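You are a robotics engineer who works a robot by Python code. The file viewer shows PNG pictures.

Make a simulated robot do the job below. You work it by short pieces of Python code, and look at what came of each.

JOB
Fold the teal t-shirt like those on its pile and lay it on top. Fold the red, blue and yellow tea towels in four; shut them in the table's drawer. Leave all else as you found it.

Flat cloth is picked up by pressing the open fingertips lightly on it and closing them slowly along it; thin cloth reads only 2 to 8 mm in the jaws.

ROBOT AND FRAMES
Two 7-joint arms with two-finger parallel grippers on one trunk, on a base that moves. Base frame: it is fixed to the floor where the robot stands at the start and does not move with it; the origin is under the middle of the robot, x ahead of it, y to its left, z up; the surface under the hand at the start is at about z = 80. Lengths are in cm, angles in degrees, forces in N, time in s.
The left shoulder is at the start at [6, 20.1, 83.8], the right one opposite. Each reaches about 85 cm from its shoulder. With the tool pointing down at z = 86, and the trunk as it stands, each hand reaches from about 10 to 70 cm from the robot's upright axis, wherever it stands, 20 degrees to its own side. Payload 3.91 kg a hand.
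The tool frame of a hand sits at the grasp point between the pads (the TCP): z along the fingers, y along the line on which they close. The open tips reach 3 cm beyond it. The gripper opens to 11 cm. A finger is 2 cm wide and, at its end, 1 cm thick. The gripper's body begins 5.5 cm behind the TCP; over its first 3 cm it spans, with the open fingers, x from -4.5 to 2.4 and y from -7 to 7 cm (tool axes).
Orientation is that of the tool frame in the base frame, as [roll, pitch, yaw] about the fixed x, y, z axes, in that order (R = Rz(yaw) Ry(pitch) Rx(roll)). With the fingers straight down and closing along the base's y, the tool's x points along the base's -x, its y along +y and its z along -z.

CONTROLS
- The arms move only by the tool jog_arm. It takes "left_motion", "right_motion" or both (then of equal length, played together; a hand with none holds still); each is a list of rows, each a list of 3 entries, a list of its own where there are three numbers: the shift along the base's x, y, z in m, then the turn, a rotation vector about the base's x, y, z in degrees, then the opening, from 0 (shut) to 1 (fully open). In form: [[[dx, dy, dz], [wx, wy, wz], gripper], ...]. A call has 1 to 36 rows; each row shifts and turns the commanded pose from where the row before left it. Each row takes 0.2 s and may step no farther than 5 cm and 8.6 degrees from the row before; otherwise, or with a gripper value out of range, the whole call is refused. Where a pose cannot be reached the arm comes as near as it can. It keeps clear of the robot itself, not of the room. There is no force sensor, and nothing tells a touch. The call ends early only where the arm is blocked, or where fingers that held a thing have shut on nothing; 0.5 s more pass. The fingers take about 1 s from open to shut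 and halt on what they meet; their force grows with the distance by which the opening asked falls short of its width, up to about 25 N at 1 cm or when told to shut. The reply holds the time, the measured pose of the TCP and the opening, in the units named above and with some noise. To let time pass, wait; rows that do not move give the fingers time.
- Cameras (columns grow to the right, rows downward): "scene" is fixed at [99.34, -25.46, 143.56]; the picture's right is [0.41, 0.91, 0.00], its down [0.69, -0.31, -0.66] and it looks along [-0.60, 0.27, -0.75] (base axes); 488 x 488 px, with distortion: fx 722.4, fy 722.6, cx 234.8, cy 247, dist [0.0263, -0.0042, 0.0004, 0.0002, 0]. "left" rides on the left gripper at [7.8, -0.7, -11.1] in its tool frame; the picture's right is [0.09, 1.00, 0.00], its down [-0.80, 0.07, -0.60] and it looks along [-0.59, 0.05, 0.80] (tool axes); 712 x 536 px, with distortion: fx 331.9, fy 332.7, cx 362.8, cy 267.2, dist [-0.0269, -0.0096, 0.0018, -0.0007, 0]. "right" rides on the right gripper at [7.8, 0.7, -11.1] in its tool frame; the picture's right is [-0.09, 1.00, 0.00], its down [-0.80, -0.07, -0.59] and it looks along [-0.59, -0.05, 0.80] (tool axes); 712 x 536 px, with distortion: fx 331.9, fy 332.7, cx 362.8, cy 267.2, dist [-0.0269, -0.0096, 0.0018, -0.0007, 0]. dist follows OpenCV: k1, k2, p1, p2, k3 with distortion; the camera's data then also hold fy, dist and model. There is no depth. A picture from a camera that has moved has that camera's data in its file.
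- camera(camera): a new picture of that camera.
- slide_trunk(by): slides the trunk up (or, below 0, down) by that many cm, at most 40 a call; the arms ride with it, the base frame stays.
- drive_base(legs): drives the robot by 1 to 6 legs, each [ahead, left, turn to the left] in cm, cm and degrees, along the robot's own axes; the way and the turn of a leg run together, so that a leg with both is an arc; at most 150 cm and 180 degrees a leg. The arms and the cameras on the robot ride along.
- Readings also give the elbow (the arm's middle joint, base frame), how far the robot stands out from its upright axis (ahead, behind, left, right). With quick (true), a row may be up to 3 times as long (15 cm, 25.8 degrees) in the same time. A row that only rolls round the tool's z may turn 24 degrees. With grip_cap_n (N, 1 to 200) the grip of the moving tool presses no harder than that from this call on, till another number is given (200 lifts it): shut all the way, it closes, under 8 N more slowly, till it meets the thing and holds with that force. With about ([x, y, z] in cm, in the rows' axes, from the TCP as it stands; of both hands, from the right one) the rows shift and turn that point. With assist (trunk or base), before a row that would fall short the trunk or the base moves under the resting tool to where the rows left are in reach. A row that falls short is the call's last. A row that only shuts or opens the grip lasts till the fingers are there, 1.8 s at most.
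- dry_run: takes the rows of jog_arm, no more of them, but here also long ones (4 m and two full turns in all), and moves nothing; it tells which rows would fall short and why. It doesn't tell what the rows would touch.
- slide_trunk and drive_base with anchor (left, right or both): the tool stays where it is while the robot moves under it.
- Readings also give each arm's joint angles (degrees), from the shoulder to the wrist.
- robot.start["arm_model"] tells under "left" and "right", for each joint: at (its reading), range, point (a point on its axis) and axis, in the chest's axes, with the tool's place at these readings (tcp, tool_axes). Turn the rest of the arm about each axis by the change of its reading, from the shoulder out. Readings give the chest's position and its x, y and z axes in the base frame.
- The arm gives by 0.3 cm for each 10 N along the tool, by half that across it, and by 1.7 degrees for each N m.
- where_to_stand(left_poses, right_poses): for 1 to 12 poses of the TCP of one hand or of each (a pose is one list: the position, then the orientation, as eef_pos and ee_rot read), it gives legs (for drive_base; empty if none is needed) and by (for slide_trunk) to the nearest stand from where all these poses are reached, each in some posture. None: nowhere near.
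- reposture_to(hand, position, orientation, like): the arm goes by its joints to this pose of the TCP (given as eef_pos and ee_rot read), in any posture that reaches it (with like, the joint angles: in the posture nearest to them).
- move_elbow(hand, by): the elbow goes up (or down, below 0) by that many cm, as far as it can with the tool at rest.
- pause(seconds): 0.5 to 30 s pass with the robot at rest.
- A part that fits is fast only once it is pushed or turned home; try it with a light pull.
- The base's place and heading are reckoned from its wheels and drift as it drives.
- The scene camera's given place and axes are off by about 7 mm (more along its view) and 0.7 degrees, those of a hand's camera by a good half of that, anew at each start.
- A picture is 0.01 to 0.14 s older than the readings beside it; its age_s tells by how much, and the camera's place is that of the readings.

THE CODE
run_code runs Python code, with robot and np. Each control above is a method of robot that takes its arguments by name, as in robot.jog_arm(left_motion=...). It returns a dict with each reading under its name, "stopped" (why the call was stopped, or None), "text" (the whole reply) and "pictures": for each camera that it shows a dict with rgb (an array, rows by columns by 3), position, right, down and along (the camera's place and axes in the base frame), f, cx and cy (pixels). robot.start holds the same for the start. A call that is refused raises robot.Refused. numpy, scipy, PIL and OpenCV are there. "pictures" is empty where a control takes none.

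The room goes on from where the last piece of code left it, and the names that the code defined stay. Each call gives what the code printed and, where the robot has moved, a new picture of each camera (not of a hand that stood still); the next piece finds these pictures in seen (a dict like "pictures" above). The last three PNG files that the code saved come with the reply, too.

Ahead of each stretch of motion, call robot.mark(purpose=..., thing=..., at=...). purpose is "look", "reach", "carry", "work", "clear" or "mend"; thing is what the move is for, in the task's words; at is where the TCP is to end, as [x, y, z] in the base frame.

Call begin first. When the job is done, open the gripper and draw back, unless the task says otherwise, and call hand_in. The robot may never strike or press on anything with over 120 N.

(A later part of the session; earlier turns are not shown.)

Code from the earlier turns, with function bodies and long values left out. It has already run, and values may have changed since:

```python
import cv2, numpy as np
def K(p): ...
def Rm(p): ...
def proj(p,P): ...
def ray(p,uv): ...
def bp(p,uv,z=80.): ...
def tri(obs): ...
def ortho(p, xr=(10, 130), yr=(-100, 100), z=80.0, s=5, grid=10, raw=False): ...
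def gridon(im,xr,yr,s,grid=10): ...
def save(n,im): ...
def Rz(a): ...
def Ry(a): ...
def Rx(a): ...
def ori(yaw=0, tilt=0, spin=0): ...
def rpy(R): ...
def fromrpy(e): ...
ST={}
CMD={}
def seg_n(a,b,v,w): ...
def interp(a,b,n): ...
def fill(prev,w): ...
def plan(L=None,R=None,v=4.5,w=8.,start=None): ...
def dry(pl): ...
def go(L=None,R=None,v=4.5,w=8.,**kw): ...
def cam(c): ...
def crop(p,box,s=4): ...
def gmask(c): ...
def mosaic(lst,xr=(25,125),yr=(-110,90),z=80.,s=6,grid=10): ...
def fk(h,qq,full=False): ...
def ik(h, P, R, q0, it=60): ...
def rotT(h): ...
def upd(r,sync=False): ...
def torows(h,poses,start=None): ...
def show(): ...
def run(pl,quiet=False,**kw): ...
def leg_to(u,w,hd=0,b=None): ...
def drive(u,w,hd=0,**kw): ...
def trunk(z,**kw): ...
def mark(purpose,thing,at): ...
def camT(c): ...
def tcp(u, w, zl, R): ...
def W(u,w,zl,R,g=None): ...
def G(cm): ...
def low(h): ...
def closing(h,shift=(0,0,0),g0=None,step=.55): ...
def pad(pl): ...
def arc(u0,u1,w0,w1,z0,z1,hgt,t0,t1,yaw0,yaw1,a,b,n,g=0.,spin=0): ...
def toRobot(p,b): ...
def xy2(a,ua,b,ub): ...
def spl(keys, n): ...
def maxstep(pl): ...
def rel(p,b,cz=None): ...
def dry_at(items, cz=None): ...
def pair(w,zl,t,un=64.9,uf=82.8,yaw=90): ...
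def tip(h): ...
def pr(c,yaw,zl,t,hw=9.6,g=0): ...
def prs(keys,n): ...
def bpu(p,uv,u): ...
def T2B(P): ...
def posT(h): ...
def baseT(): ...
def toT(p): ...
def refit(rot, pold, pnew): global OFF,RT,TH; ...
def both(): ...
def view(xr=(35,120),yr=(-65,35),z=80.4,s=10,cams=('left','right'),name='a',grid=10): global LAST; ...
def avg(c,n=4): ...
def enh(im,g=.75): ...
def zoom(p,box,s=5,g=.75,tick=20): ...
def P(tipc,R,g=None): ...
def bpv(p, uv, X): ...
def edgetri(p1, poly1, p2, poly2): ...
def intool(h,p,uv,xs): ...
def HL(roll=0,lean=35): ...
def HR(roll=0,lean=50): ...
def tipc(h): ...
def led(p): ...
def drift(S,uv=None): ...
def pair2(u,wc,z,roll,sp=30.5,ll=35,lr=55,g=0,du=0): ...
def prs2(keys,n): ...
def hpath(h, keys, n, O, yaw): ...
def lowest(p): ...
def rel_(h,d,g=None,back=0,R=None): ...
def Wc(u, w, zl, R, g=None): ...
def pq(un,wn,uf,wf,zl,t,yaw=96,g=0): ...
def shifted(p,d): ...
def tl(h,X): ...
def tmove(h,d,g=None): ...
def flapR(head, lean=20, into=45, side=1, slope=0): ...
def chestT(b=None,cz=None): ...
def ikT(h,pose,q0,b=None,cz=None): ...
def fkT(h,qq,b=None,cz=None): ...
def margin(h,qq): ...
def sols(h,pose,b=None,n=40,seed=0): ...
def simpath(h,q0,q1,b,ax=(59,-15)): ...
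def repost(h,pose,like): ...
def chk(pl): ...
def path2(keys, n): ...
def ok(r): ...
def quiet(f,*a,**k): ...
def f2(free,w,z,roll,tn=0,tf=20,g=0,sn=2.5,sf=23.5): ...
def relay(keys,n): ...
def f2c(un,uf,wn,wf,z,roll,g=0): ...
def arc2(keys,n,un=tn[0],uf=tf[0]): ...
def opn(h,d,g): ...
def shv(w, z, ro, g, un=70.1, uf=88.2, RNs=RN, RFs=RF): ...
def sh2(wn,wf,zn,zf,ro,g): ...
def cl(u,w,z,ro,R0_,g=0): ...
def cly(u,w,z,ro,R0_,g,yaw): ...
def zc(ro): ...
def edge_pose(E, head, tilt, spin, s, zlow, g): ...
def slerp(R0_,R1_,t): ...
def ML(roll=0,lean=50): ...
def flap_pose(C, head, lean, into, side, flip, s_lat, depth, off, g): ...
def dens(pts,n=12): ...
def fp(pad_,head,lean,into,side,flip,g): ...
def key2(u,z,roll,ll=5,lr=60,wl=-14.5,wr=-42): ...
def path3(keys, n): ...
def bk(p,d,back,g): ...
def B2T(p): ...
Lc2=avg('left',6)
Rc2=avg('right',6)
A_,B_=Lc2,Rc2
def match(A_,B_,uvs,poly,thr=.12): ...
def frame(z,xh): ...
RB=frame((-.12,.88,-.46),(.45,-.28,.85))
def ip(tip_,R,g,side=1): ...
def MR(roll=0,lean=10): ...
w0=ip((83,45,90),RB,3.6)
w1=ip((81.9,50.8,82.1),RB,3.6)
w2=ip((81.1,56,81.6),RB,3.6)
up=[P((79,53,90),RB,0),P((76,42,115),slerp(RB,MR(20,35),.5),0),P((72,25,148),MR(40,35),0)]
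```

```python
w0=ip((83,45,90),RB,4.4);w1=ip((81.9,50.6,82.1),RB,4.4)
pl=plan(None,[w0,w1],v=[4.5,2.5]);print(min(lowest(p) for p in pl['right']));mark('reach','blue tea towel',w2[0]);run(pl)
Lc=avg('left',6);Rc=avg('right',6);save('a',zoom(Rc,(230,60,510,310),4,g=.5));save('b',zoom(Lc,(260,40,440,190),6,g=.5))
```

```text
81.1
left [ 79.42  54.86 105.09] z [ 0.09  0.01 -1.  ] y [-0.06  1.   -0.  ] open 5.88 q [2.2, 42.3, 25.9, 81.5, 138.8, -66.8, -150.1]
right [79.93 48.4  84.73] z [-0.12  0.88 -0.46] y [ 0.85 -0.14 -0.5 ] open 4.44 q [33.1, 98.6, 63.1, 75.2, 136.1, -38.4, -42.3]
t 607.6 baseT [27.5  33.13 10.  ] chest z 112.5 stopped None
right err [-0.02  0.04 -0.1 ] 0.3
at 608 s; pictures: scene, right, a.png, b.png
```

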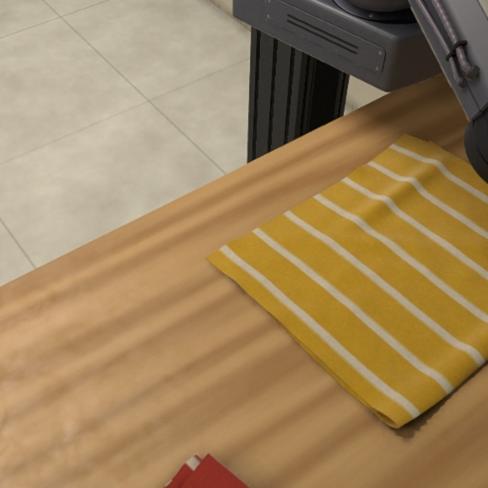

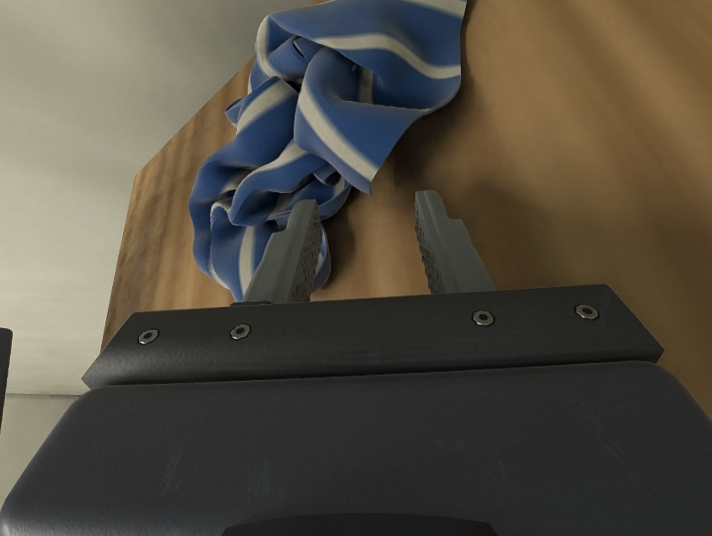

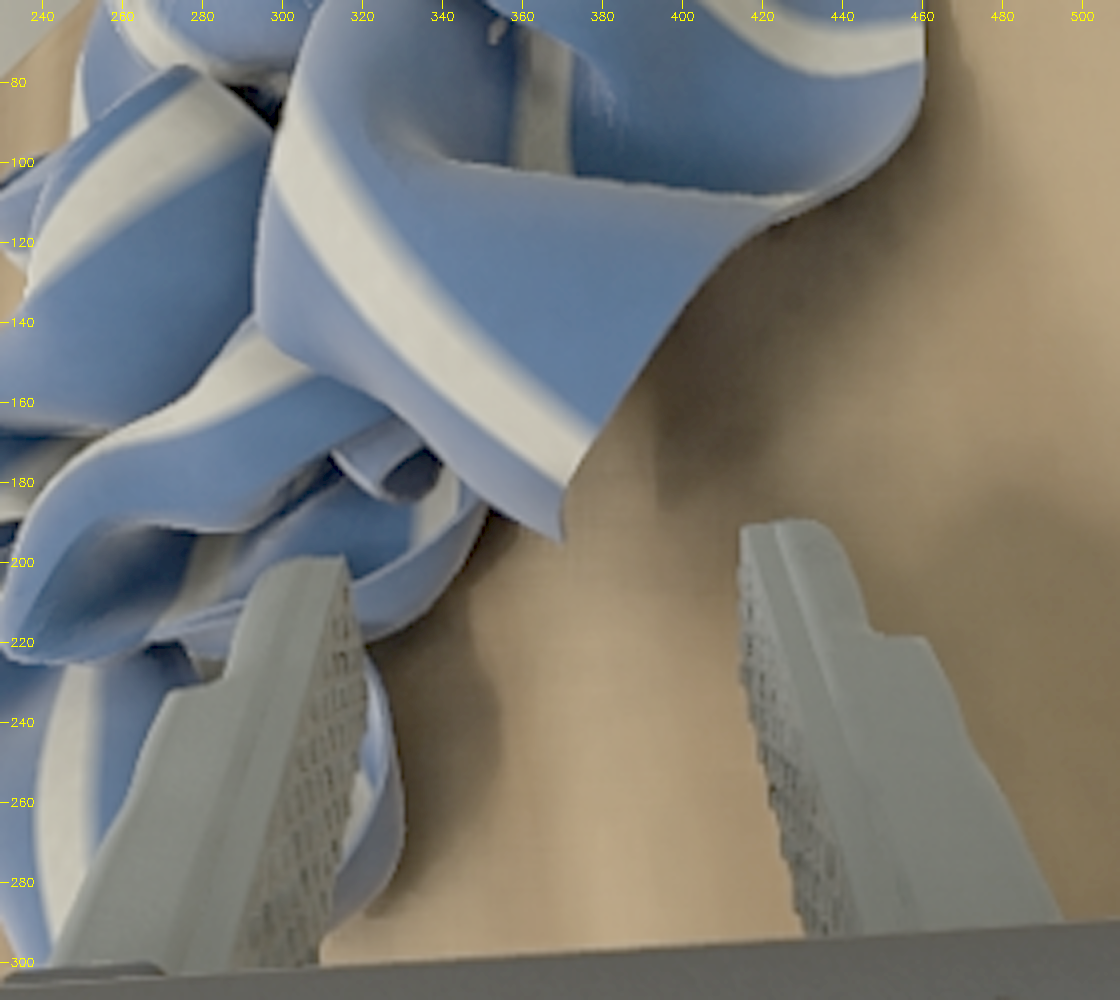

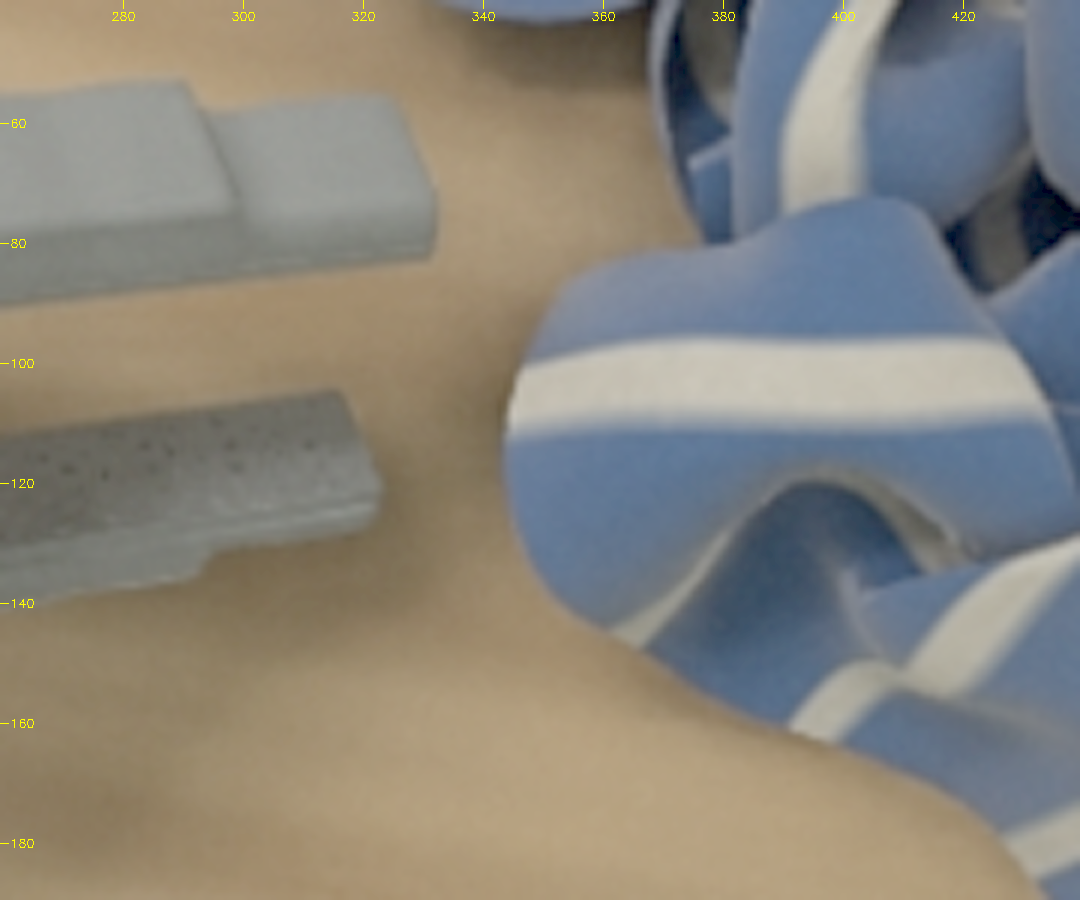

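```python
for n,a,b in [('corner',(356,86),(370,195)),('s7',(346,105),(374,175)),('s6',(364,147),(424,111))]:
    X=tri([(Lc,a),(Rc,b)]);print(n,X,tl('right',X[0]))
match(Rc,Lc,[(385,158),(397,140),(412,120)],[(352,89),(347,100),(344,115),(346,130),(353,140),(364,147),(380,157),(395,162)])
match(Rc,Lc,[(350,185),(328,162),(300,148)],[(352,89),(359,83),(370,81),(382,80),(394,75),(406,72),(412,74)])
print(tri([(Lc,(375,103)),(Rc,(335,142))]),tri([(Lc,(380,103)),(Rc,(328,135))]))
```

```text
corner (array([78.83, 54.11, 81.05]), array([0.46, 0.46])) [-0.7  0.1  6.9]
s7 (array([80.2 , 53.42, 82.99]), array([0.51, 0.51])) [1.1 0.4 5.2]
s6 (array([83.78, 55.52, 82.9 ]), array([0.34, 0.34])) [3.8 3.2 6.6]
(385, 158) [81.75, 53.45, 83.96] [347.0, 131.0] 0.01
(397, 140) [82.52, 54.12, 83.84] [352.0, 139.0] 0.02
(412, 120) [83.37, 55.37, 83.21] [364.0, 147.0] 0.03
(350, 185) [77.27, 57.23, 79.79] [393.0, 75.0] 0.0
(328, 162) [76.66, 58.83, 81.11] [412.0, 74.0] 0.03
(300, 148) [76.3, 58.51, 83.51] [412.0, 74.0] 0.1
(array([79.15, 55.86, 84.25]), array([0.35, 0.35])) (array([79.  , 56.26, 84.56]), array([0.34, 0.34]))
at 608 s; pictures: none, as the robot has not moved
```

```python
w2=ip((81.25,55.9,81.55),RB,4.4);print(lowest(w2));go(None,[w2],v=.9)
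Lc=avg('left',6);Rc=avg('right',6);save('a',zoom(Rc,(230,60,510,310),4,g=.5));save('b',zoom(Lc,(280,40,460,190),6,g=.5))
```

```text
80.6
left [ 79.42  54.88 105.09] z [ 0.09  0.01 -1.  ] y [-0.06  1.   -0.  ] open 5.88 q [2.2, 42.3, 25.9, 81.5, 138.8, -66.8, -150.1]
right [79.34 53.74 84.22] z [-0.13  0.88 -0.46] y [ 0.85 -0.14 -0.5 ] open 4.44 q [25.8, 101.7, 62.9, 70.6, 134.9, -35.2, -39.7]
t 609.2 baseT [27.5  33.13 10.  ] chest z 112.5 stopped None
right err [ 0.04  0.08 -0.06] 0.3
at 609 s; pictures: scene, right, a.png, b.png
```

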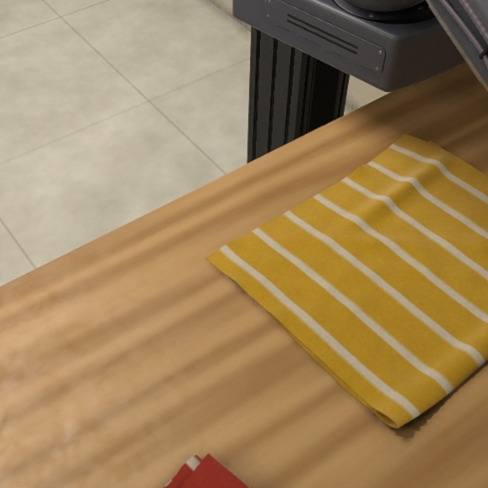

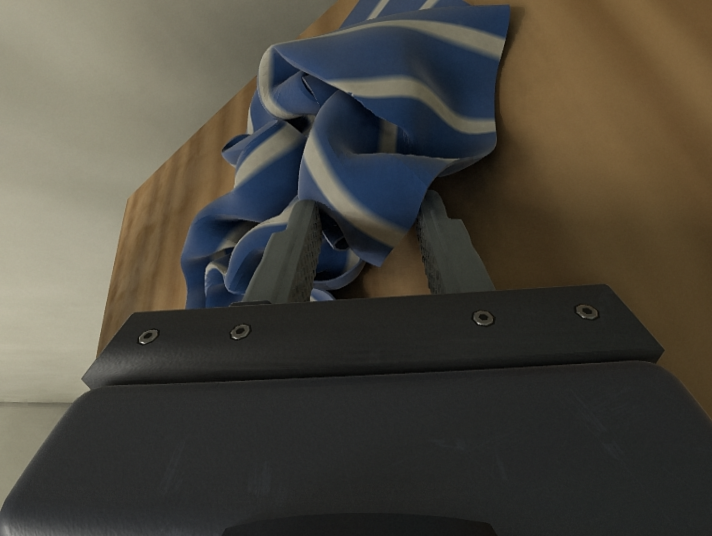

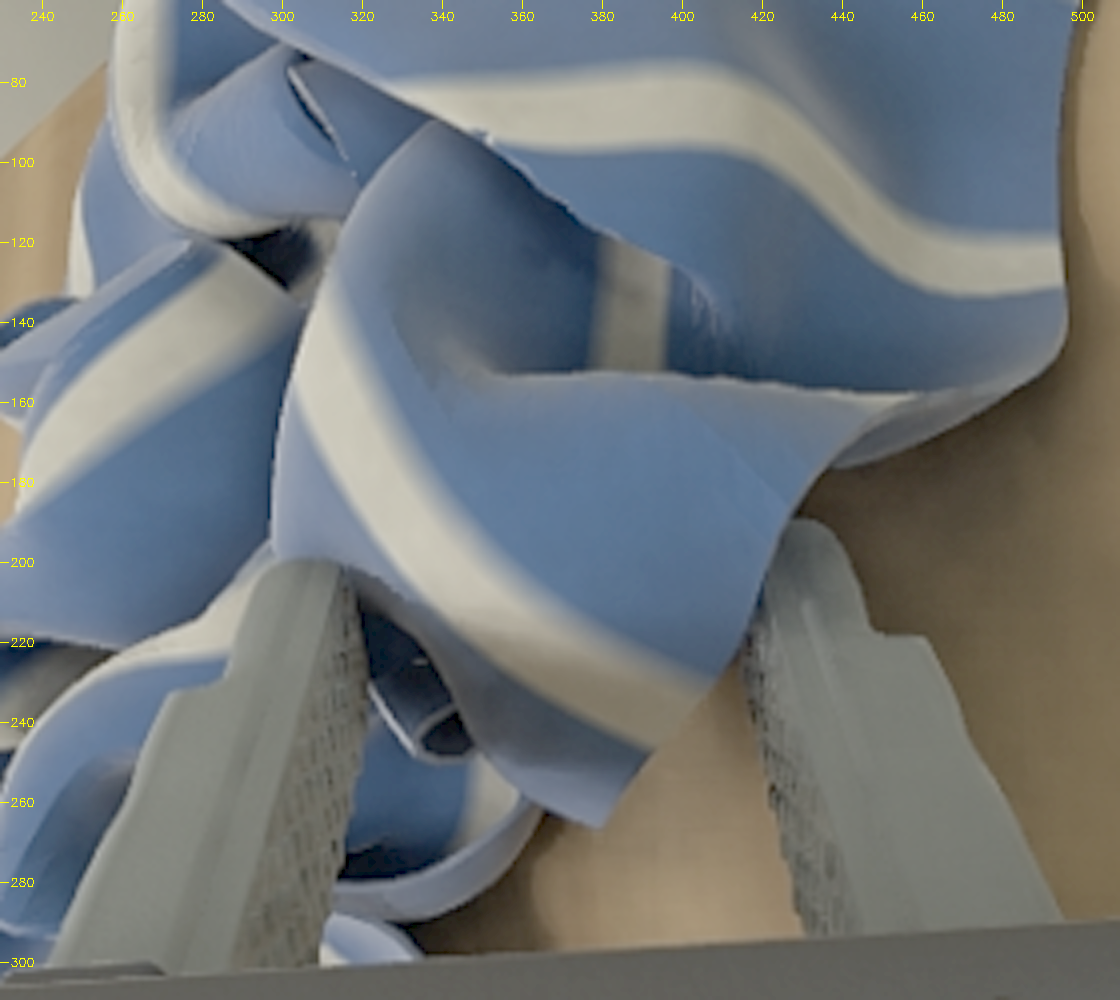

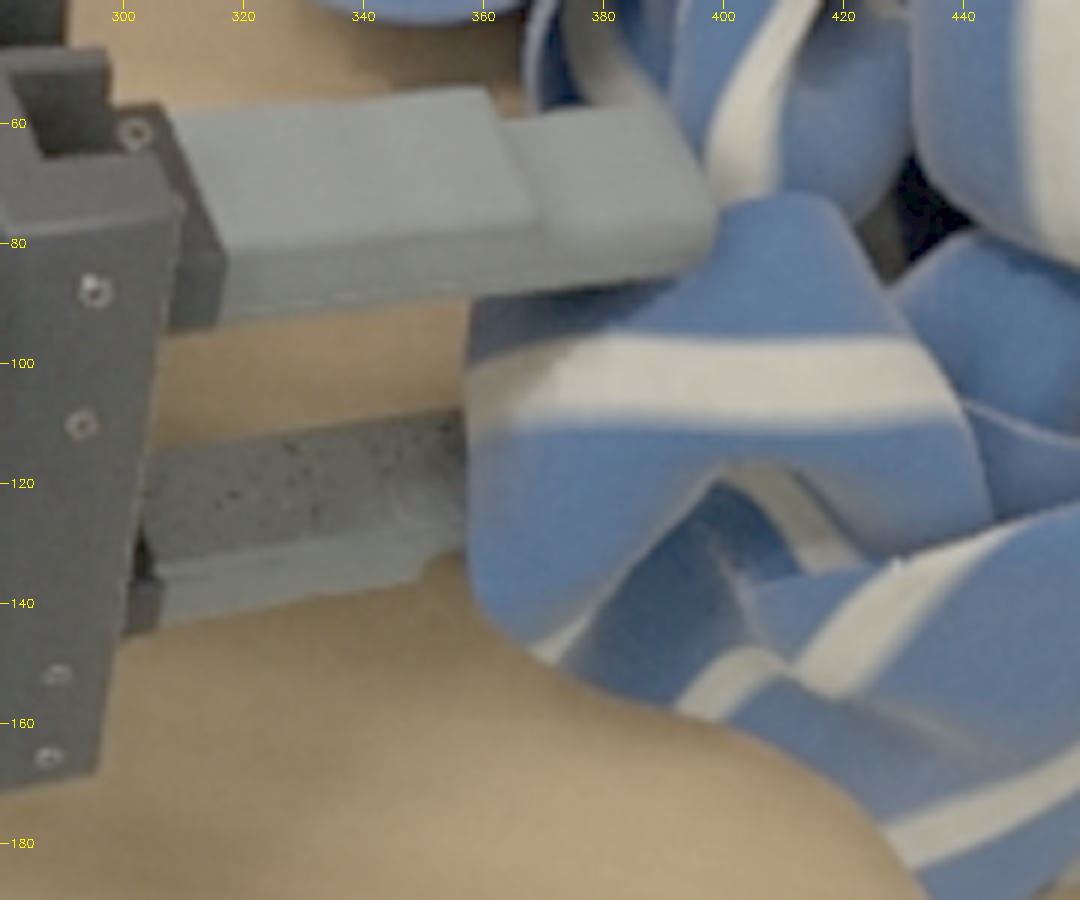

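```python
for n,a,b in [('s7',(357,105),(399,239)),('s7 in',(380,101),(348,211))]:
    X=tri([(Lc,a),(Rc,b)]);print(n,X,tl('right',X[0]))
E_=dens([(358,90),(357,105),(357,125),(359,139),(368,146)])
for uv in [(412,222),(419,208),(428,188)]:
    rs=sorted([tri([(Lc,tuple(p)),(Rc,uv)]) for p in E_],key=lambda x:x[1][0]);print(uv,rs[0],tl('right',rs[0][0]))
for z in (80.5,81,81.5): print(tl('right',bp(Rc,[(379,266)],z)[0]))
```

```text
s7 (array([80.1 , 54.53, 82.52]), array([0.51, 0.51])) [-0.5  1.4  1.4]
s7 in (array([78.85, 56.29, 84.14]), array([0.28, 0.28])) [ 0.9 -0.7  2.3]
(412, 222) (array([81.7 , 54.54, 83.96]), array([0.02, 0.02])) [1.4 2.  0.5]
(419, 208) (array([82.23, 54.73, 84.29]), array([0., 0.])) [2.  2.3 0.5]
(428, 188) (array([82.76, 55.53, 84.06]), array([0., 0.])) [2.4 2.7 1.2]
[-2.7  0.6  3.2]
[-2.3  0.6  2.7]
[-1.9  0.6  2.2]
at 609 s; pictures: none, as the robot has not moved
```

```python
w3=ip((81.1,56.7,81.7),RB,4.4);go(None,[w3],v=.5,quiet=True)
c=closing('right',RB[:,1]*1.6,step=.7);print(lowest(c[-1]));run({'right':c})
Lc=avg('left',6);Rc=avg('right',6);save('a',zoom(Rc,(260,100,480,310),5,g=.5));save('b',zoom(Lc,(280,40,460,190),6,g=.5))
```

```text
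80.9
left [ 79.41  54.87 105.09] z [ 0.09  0.01 -1.  ] y [-0.06  1.   -0.  ] open 5.88 q [2.2, 42.3, 25.9, 81.5, 138.8, -66.8, -150.1]
right [80.53 54.3  83.61] z [-0.12  0.88 -0.46] y [ 0.85 -0.15 -0.5 ] open 0.24 q [24.3, 103.4, 64.3, 66.2, 135.4, -37.1, -41.3]
t 611.5 baseT [27.5  33.13 10.  ] chest z 112.5 stopped None
right err [ 0.01  0.08 -0.02] 0.4
at 612 s; pictures: scene, right, a.png, b.png
```

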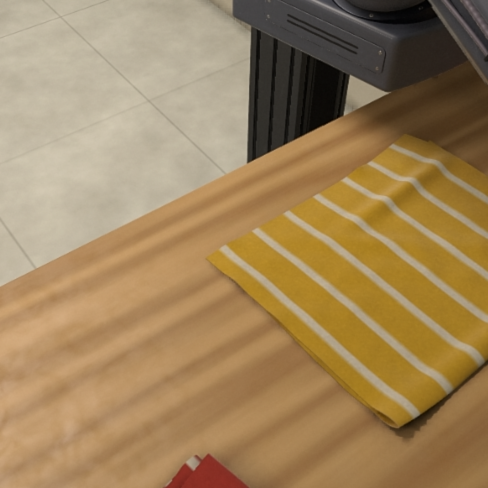

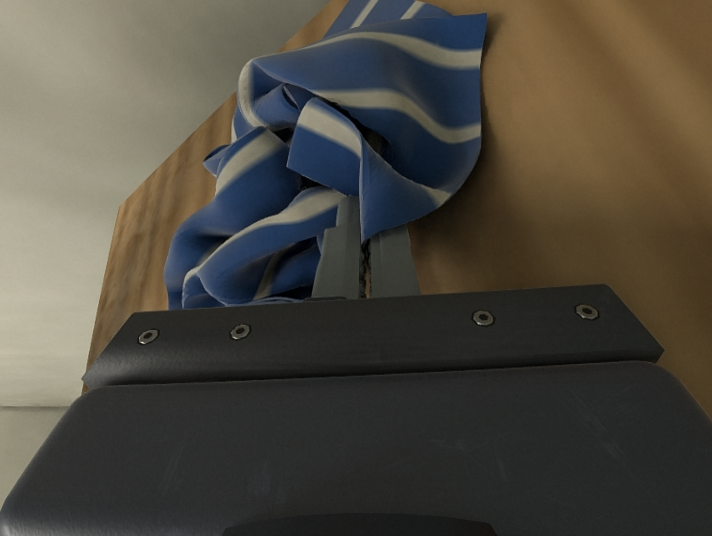

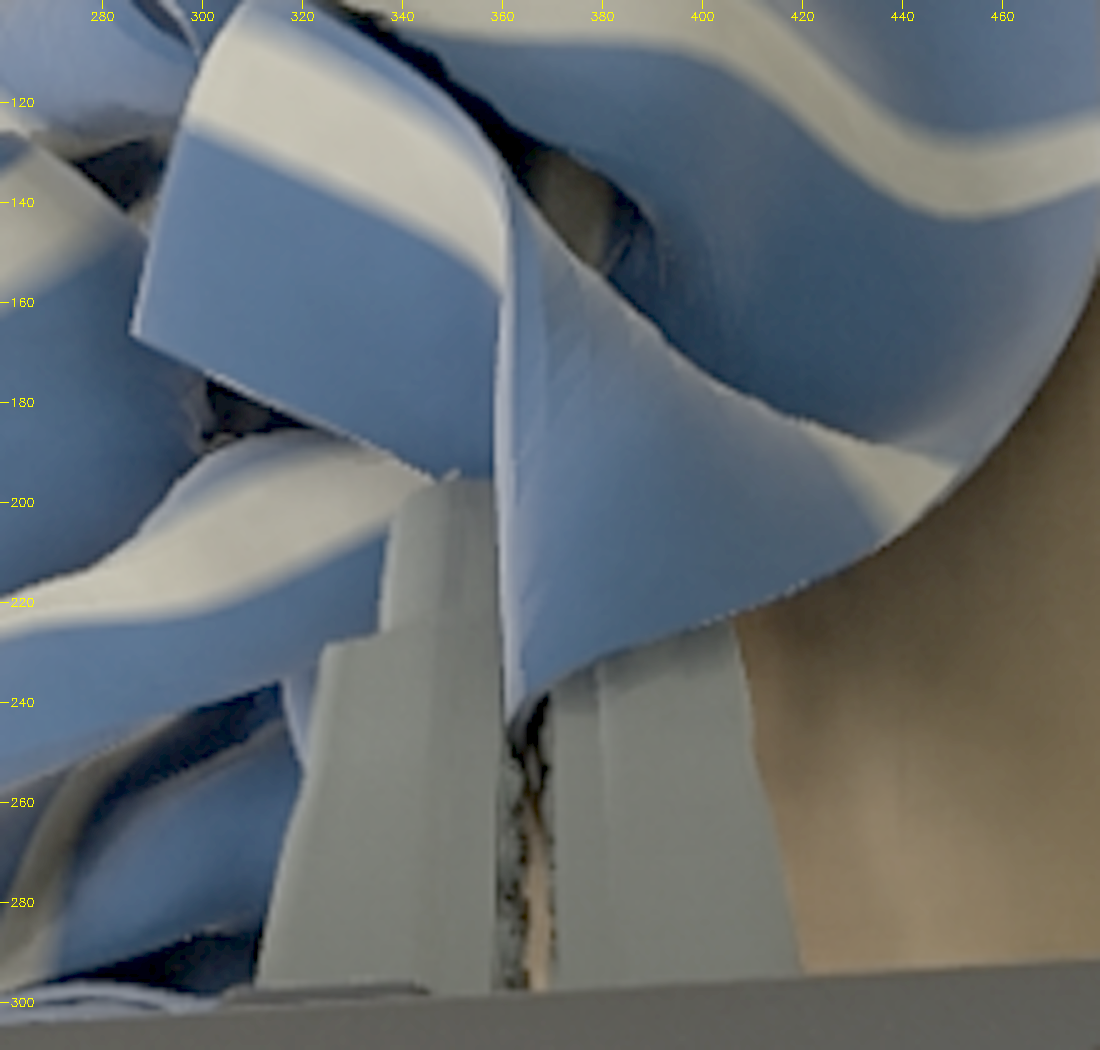

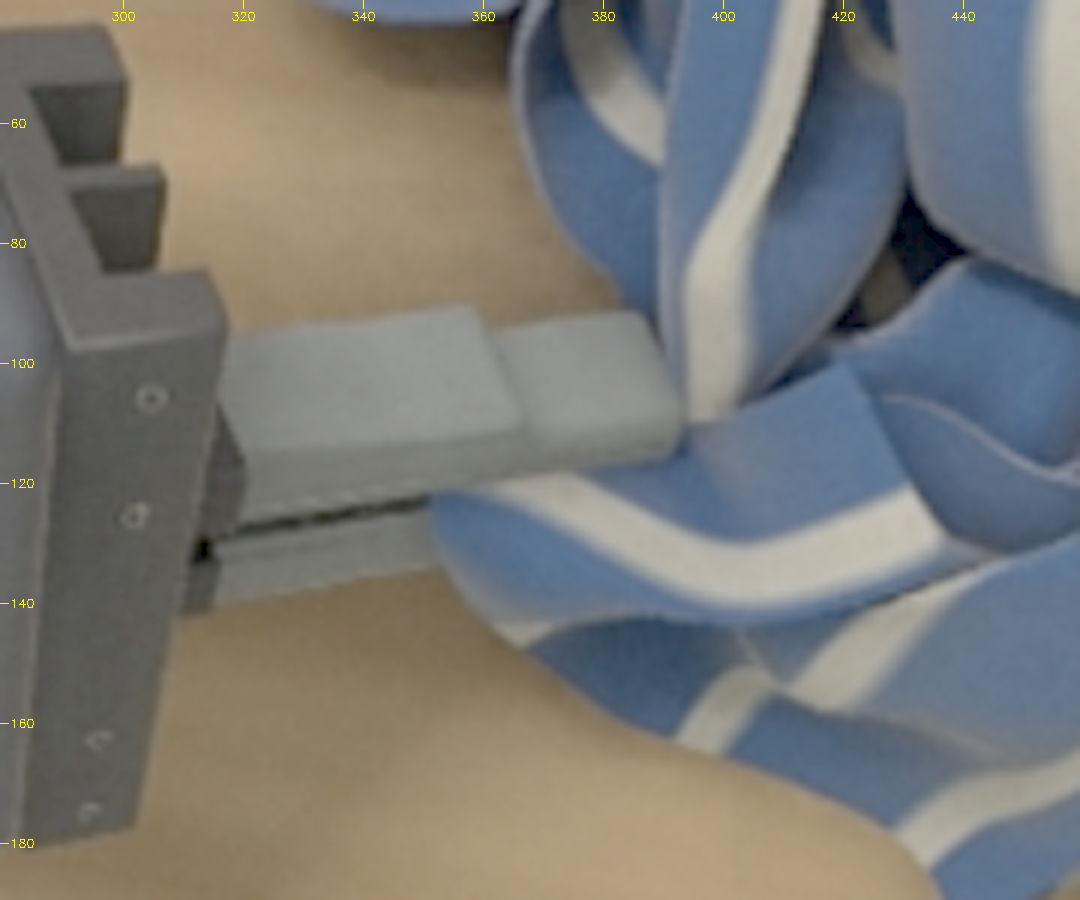

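```python
for RH in (ori(-60,50,0),ori(-40,55,0),ori(-75,40,0)):
    Rw=[P((80,54,87),RB,0),P((78,42,110),slerp(RB,RH,.35),0),P((77,32,135),slerp(RB,RH,.75),0),P((76,27,150),RH,0)]
    Lw=[P((77,57,105),ori(3,8,0),G(5)),P((68,62,110),ori(-10,15,0),G(5)),P((63,60,112),ori(-25,30,0),G(4.5)),P((62,54,114),ori(-40,45,0),G(4.5))]
    pl=plan(Lw,Rw,v=[2,4.2,4.2,4.2]);r=dry(pl)
```

```text
dry 21 rows step 1 : right hand would fall short: row 16, 17, 18, 19, 20, 21 (row 16: joint 5, 6 at its end (1 is at the shoulder); short by 1.5 cm and 3.0 degrees; no clear posture reaches the last pose from here; it does with the base 14.1 cm ahead and 14.1 to the left; it does with the tool turned by [12.0, -15.0, 23.0] degrees about the base axes; with assist the robot looks for a place from which the rows are in reach)
dry 22 rows step 1 : every row is in reach
dry 21 rows step 1 : right hand would fall short: row 15, 16, 17, 18, 19, 20, 21 (row 15: joint 5, 6 at its end (1 is at the shoulder); short by 0.5 cm and 1.0 degrees; no clear posture reaches the last pose from here; it does with the base 21.2 cm ahead and 21.2 to the left; with assist the robot looks for a place from which the rows are in reach)
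at 612 s; pictures: scene
```

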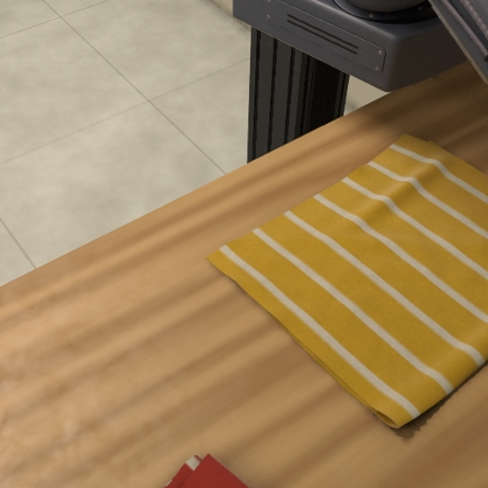

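```python
import inspect
save('a',camT('left')['rgb']);save('b',camT('right')['rgb']);save('c',camT('scene')['rgb'])
```

```text
at 612 s; pictures: a.png, b.png, c.png
```

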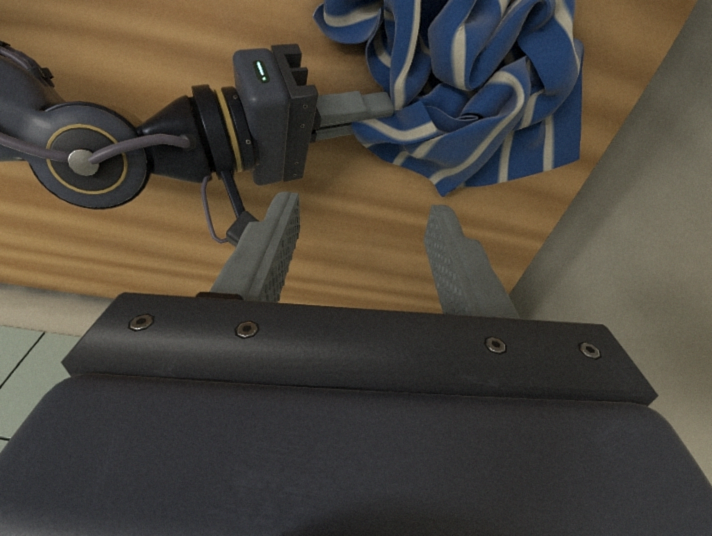

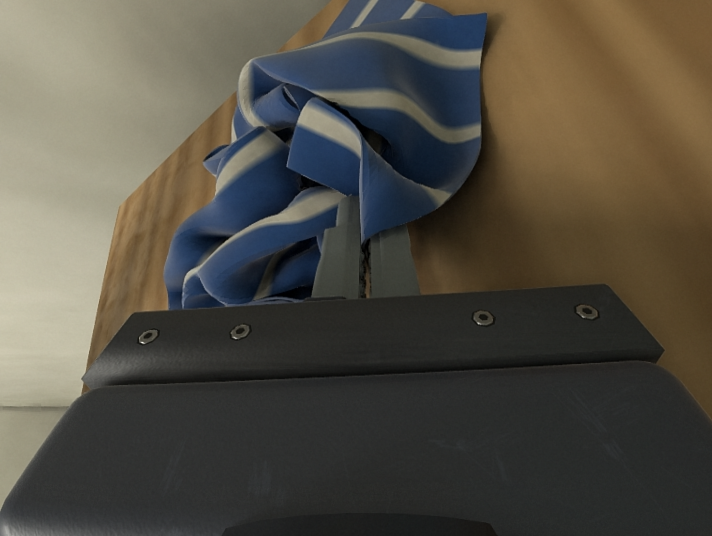

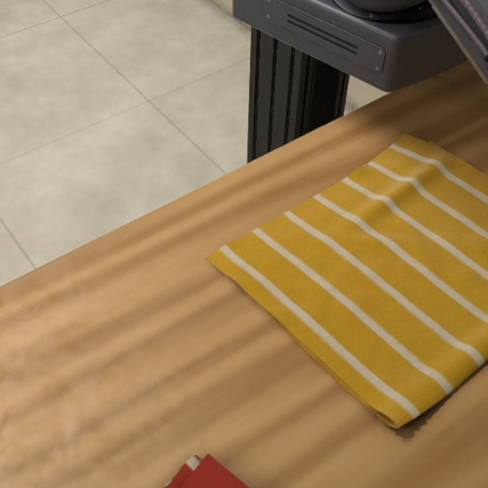

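```python
RH=ori(-40,55,0)
Rw=[P((80,54,87),RB,0),P((78,42,110),slerp(RB,RH,.35),0),P((77,32,135),slerp(RB,RH,.75),0),P((76,27,150),RH,0)]
Lw=[P((77,57,105),ori(3,8,0),G(5)),P((68,62,110),ori(-10,15,0),G(5)),P((63,60,112),ori(-25,30,0),G(4.5)),P((62,54,114),ori(-40,45,0),G(4.5))]
pl=plan(Lw,Rw,v=[2,4.2,4.2,4.2])
r=dry(pl)
print(CMD['right'][0]+3*CMD['right'][1][:,2], maxstep(pl))
for l,rr in zip(pl['left'],pl['right']): print(np.round(l[0],1),np.round(rr[0],1),round(np.linalg.norm(l[0]-rr[0]),1))
```

```text
dry 22 rows step 1 : every row is in reach
[80.16065137 56.85928877 82.24977381] {'left': (np.float64(1.7), np.float64(4.2)), 'right': (np.float64(3.8), np.float64(7.9))}
[ 78.5  55.6 106.1] [80.5 53.3 85.2] 21.1
[ 77.5  56.3 107. ] [80.4 52.3 86.8] 20.8
[ 76.6  57.  108. ] [80.4 51.4 88.4] 20.7
[ 75.2  57.7 108.7] [80.1 49.9 91.9] 19.2
[ 73.9  58.5 109.4] [79.8 48.4 95.4] 18.2
[ 72.6  59.2 110.1] [79.5 46.9 98.8] 18.0
[ 71.2  59.9 110.8] [ 79.2  45.4 102.3] 18.6
[ 69.9  60.7 111.5] [ 78.9  43.9 105.8] 19.9
[ 68.6  61.4 112.2] [ 78.6  42.4 109.3] 21.7
[ 67.2  62.1 112.9] [ 78.3  40.9 112.8] 23.9
[ 66.4  61.9 113.1] [ 78.   39.8 116.3] 25.2
[ 65.6  61.7 113.4] [ 77.7  38.7 119.9] 26.8
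[ 64.8  61.5 113.6] [ 77.4  37.5 123.5] 28.8
[ 64.   61.3 113.9] [ 77.1  36.4 127. ] 31.0
[ 63.2  61.1 114.1] [ 76.7  35.2 130.6] 33.5
[ 62.4  60.8 114.4] [ 76.4  34.1 134.1] 36.1
[ 61.6  60.6 114.6] [ 76.1  33.  137.7] 38.8
[ 61.4  59.6 114.9] [ 75.7  32.1 140.5] 40.2
[ 61.1  58.5 115.2] [ 75.3  31.2 143.3] 41.7
[ 60.9  57.5 115.5] [ 74.9  30.3 146.1] 43.2
[ 60.6  56.4 115.8] [ 74.5  29.5 148.9] 44.9
[ 60.4  55.4 116.1] [ 74.1  28.6 151.7] 46.6
at 612 s; pictures: scene
```

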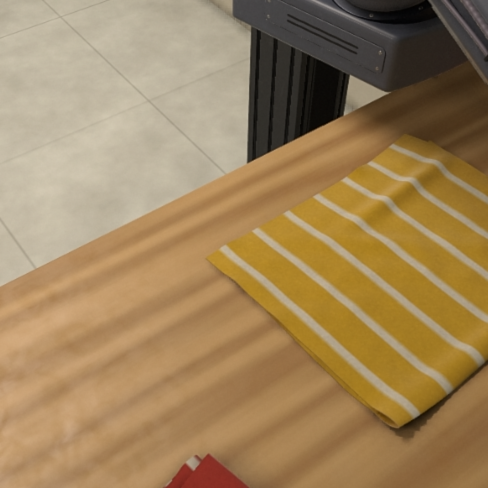

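```python
mark('carry','blue tea towel',(74,28.6,151.7))
run(pl)
print(B2T(ST['left_elbow']),ST['stands out'])
```

```text
left [ 60.36  55.35 116.  ] z [ 0.54 -0.46 -0.7 ] y [ 0.64  0.77 -0.  ] open 4.38 q [80.8, 53.8, 123.1, 128.5, 121.1, -60.8, -172.2]
right [ 74.09  28.61 151.69] z [ 0.63 -0.53 -0.57] y [ 0.64  0.77 -0.  ] open 0.24 q [-56.3, 30.7, -9.9, 37.4, 107.7, -111.2, -120.6]
t 617.1 baseT [27.5  33.13 10.  ] chest z 112.57 stopped None
left err [-0.02 -0.01 -0.12] 0.4
right err [-0.02  0.03 -0.03] 0.2
[ 28.61854793  86.50460244 122.1       ] [48.0, 29.0, 60.0, 30.0]
at 618 s; pictures: scene, right, left
```

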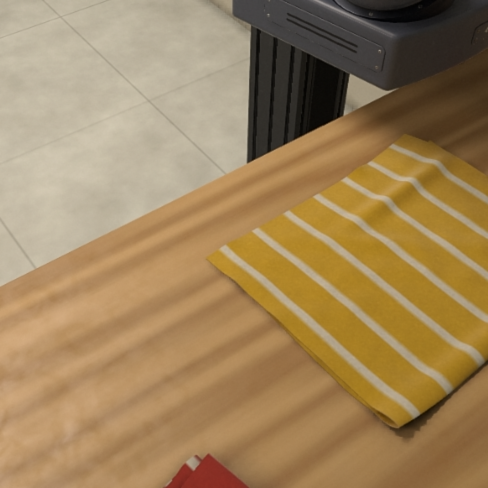

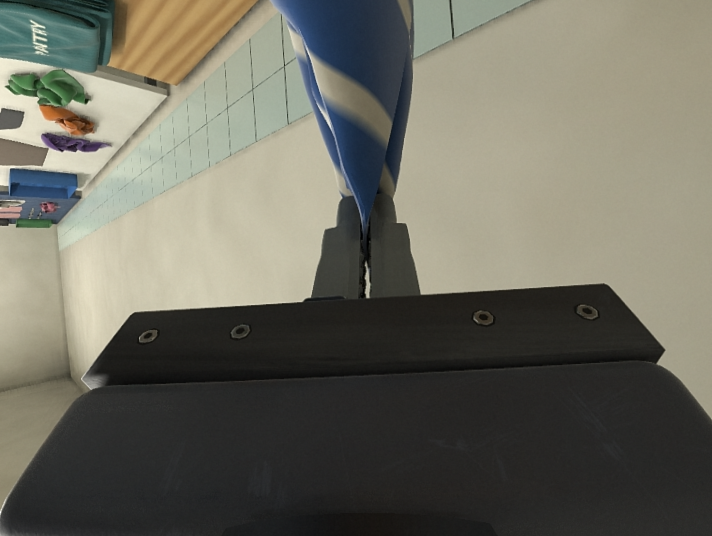

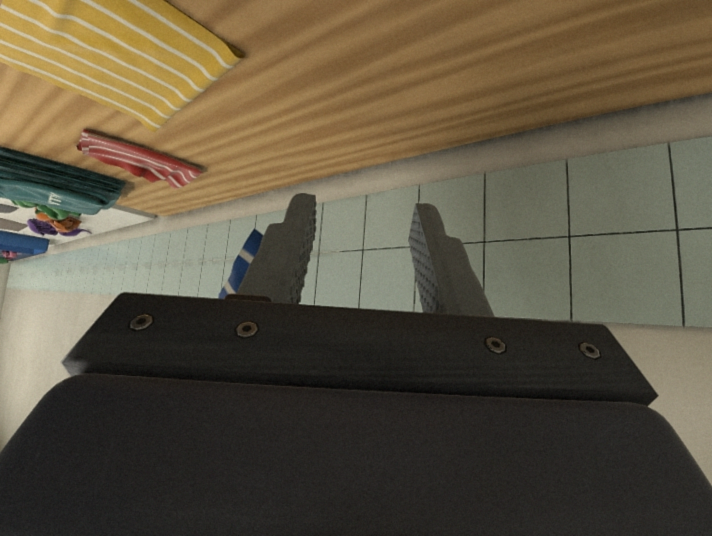

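```python
mark('carry','blue tea towel',(58,16,151.7))
drive(12,20,10)
print(B2T(ST['left_elbow']),ST['stands out'])
for tl_,z in[(80,118)]:
    pl=plan([P((47,36,120),ori(-50,80,0),G(4.2))],None)
    dry(pl)
```

```text
left [ 44.91  42.35 116.03] z [ 0.54 -0.46 -0.7 ] y [ 0.65  0.76 -0.  ] open 4.38 q [80.8, 53.7, 123.1, 128.5, 121.0, -60.8, -172.2]
right [ 58.48  15.53 151.71] z [ 0.63 -0.53 -0.57] y [ 0.65  0.76 -0.  ] open 0.24 q [-56.4, 30.7, -9.9, 37.4, 107.8, -111.2, -120.7]
t 620.7 baseT [12.12 20.18  9.7 ] chest z 112.57 stopped None
[ 13.2973153   73.74882608 122.2       ] [48.0, 29.0, 60.0, 30.0]
dry 5 rows step 1 : every row is in reach
at 622 s; pictures: scene, right, left
```

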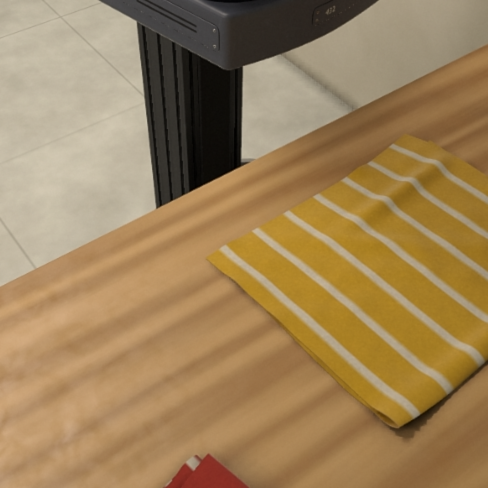

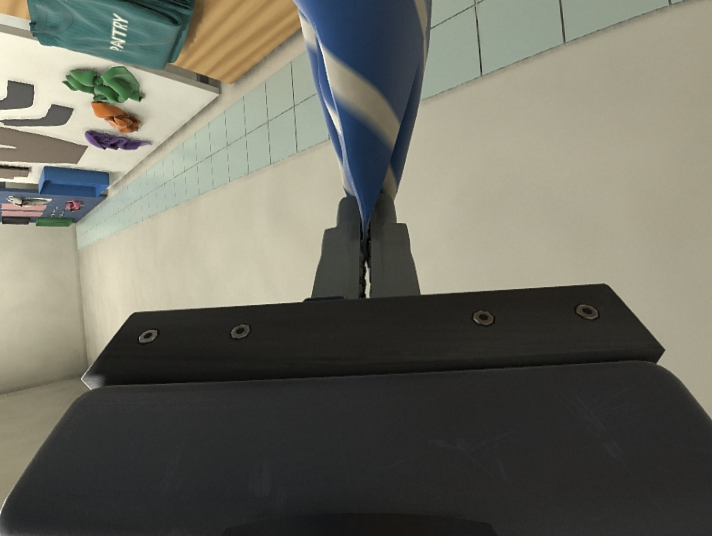

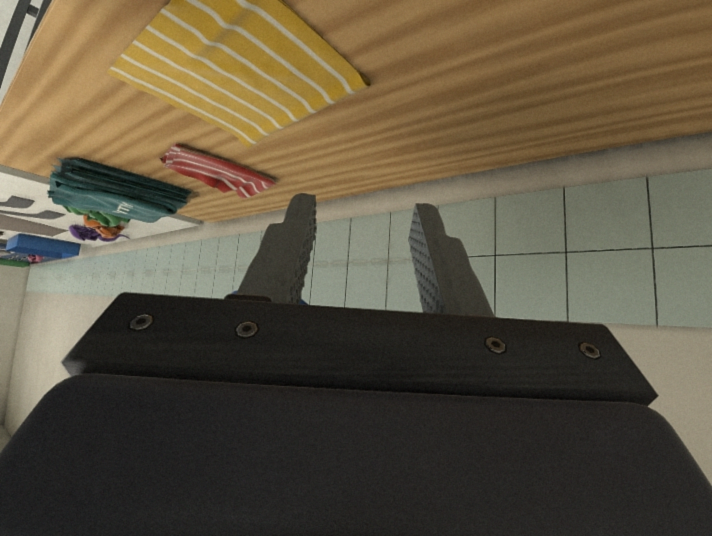

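```python
sc=camT('scene')
print(bp(sc,[(280,55),(355,108),(318,82)],0.))
mark('reach','blue tea towel',(45,35,120))
pl=plan([P((46.5,34,119),ori(-52,82,0),G(4.2))],None)
r=dry(pl)
if ok(r): run(pl)
print(B2T(ST['left_elbow']),ST['stands out'])
```

```text
[[-71.44  92.79   0.  ]
 [-34.66  93.87   0.  ]
 [-52.02  93.32   0.  ]]
dry 5 rows step 1 : every row is in reach
left [ 44.65  36.36 119.46] z [ 0.61 -0.78 -0.14] y [ 0.78  0.62 -0.01] open 4.09 q [73.4, 85.1, 122.7, 139.1, 101.7, -43.9, -172.0]
right [ 58.51  15.56 151.7 ] z [ 0.63 -0.53 -0.57] y [ 0.65  0.76 -0.  ] open 0.24 q [-56.4, 30.8, -9.9, 37.2, 107.7, -111.3, -120.7]
t 626.7 baseT [12.12 20.18  9.7 ] chest z 112.55 stopped None
left err [-0.02  0.02  0.04] 0.5
[ 18.5918129   73.83990408 104.2       ] [48.0, 29.0, 60.0, 30.0]
at 627 s; pictures: scene, left
```

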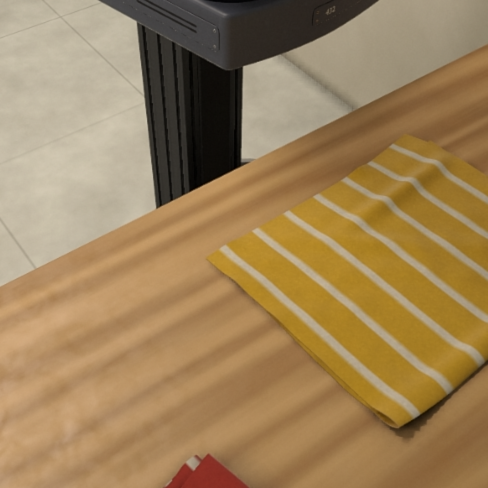

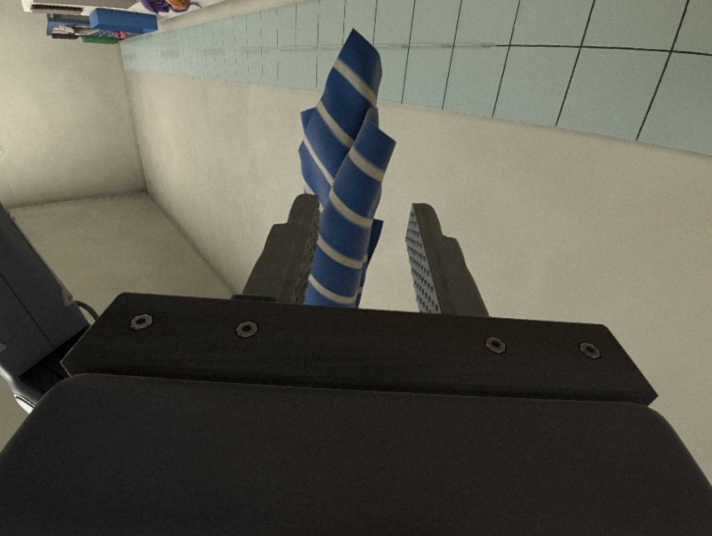

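```python
A=avg('left',6);Rr=avg('right',4)
save('a',zoom(A,(270,10,430,320),4,g=.6))
save('b',zoom(Rr,(270,0,460,260),4,g=.6))
tipR=CMD['right'][0]+3*CMD['right'][1][:,2];print(tipR,A['position'])
for uv in [(353,30),(395,143),(302,110),(383,222),(330,300)]:
    d=ray(A,[uv])[0];h=np.linalg.norm(tipR[:2]-A['position'][:2]);t=h/np.linalg.norm(d[:2]);print(uv,np.round(A['position']+t*d,1))
```

```text
[ 60.36002446  13.94019839 149.9978593 ] [ 36.577223    45.38396053 113.39      ]
(353, 30) [ 60.2  13.8 108.3]
(395, 143) [ 64.4  17.5 118.5]
(302, 110) [ 56.2  11.2 116.1]
(383, 222) [ 64.3  17.3 128. ]
(330, 300) [ 59.7  13.4 140.4]
at 627 s; pictures: a.png, b.png
```

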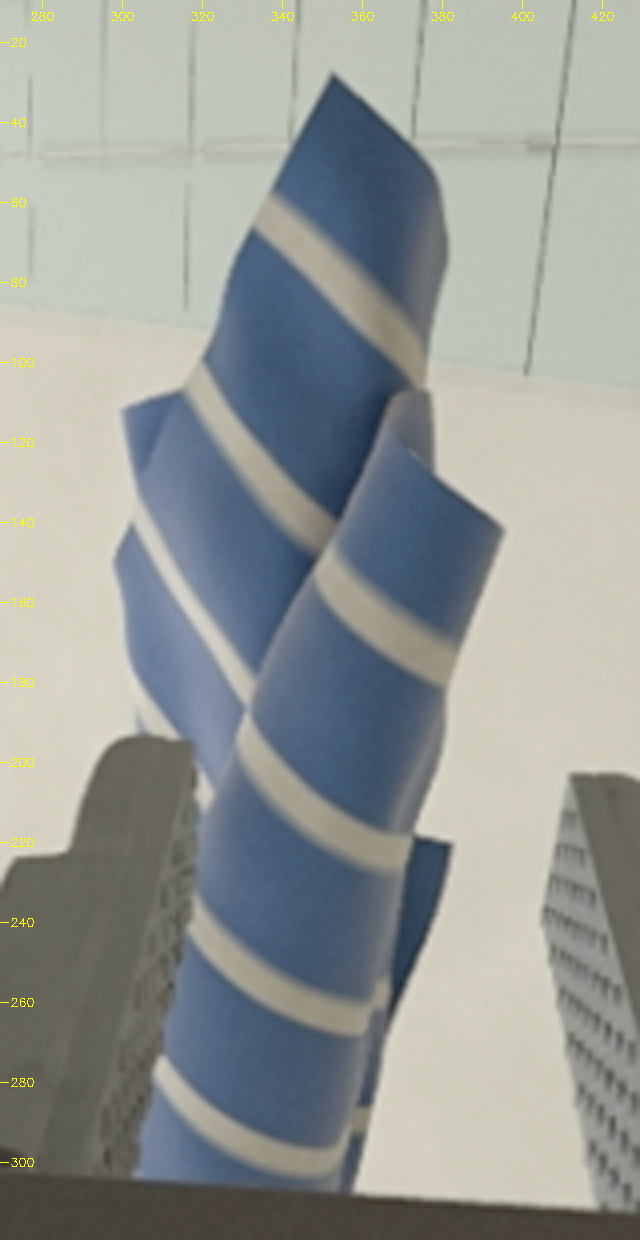

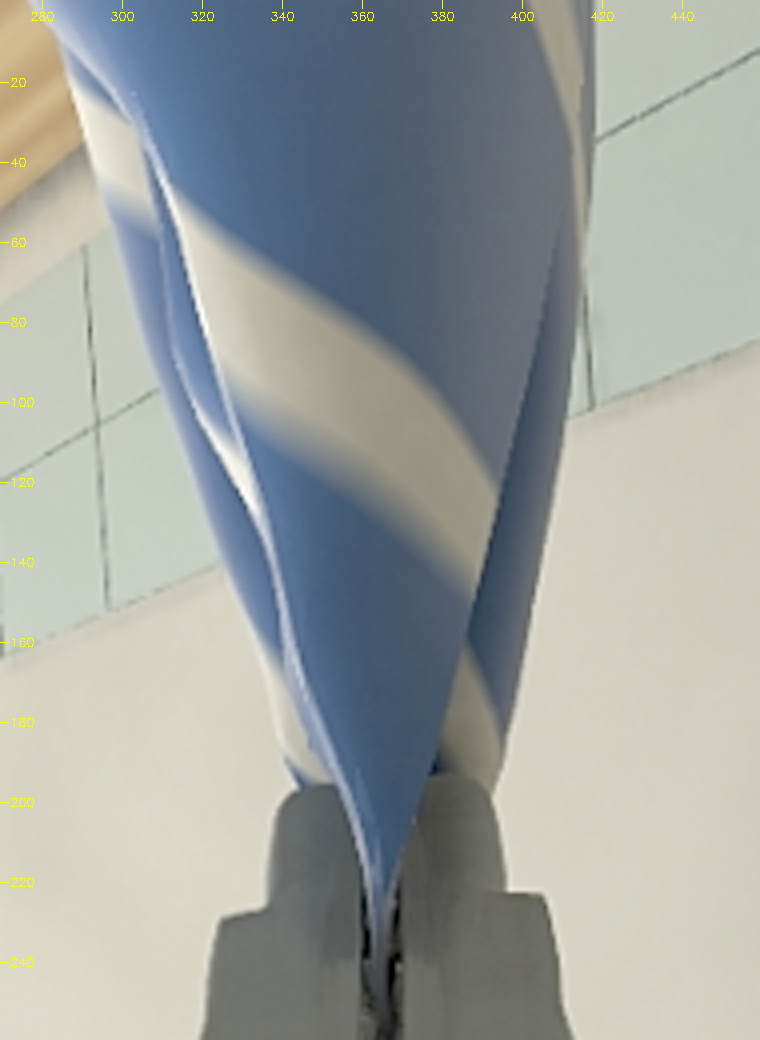

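```python
print(ST["left joints allow a turn about the tool's z of"])
B0=np.array([62.3,19.7,118.2])
Rg=flapR(-52,25,40,-1);print(np.round(Rg,2))
pre=P(B0-10*Rg[:,2],Rg,G(4.2));g_=fp(B0+[0,0,2],-52,25,40,-1,0,4.2)
print(pre[0],g_[0],lowest(pre))
pl=plan([pre,g_],None);dry(pl)
pl=plan([pre],None);print(len(pl['left']),[lowest(p) for p in pl['left']])
```

```text
[0.0, -360.0]
[[-0.71  0.69  0.14]
 [-0.56 -0.44 -0.71]
 [-0.42 -0.58  0.69]]
[ 60.47186821  28.87592632 109.17446343] [ 60.43817411  22.73397089 119.34056704] 94.3
dry 14 rows step 1 : left hand would fall short: row 2, 3, 4, 5, 6, 7, 8, 9, 10, 11 (row 2: joint 2, 7 at its end (1 is at the shoulder); short by 1.0 cm and 4.0 degrees; another posture of the arm reaches the last pose; with assist the robot looks for a place from which the rows are in reach)
11 [109.4, 107.6, 105.8, 104.0, 102.3, 100.6, 99.1, 97.7, 96.4, 95.3, 94.3]
at 627 s; pictures: scene
```

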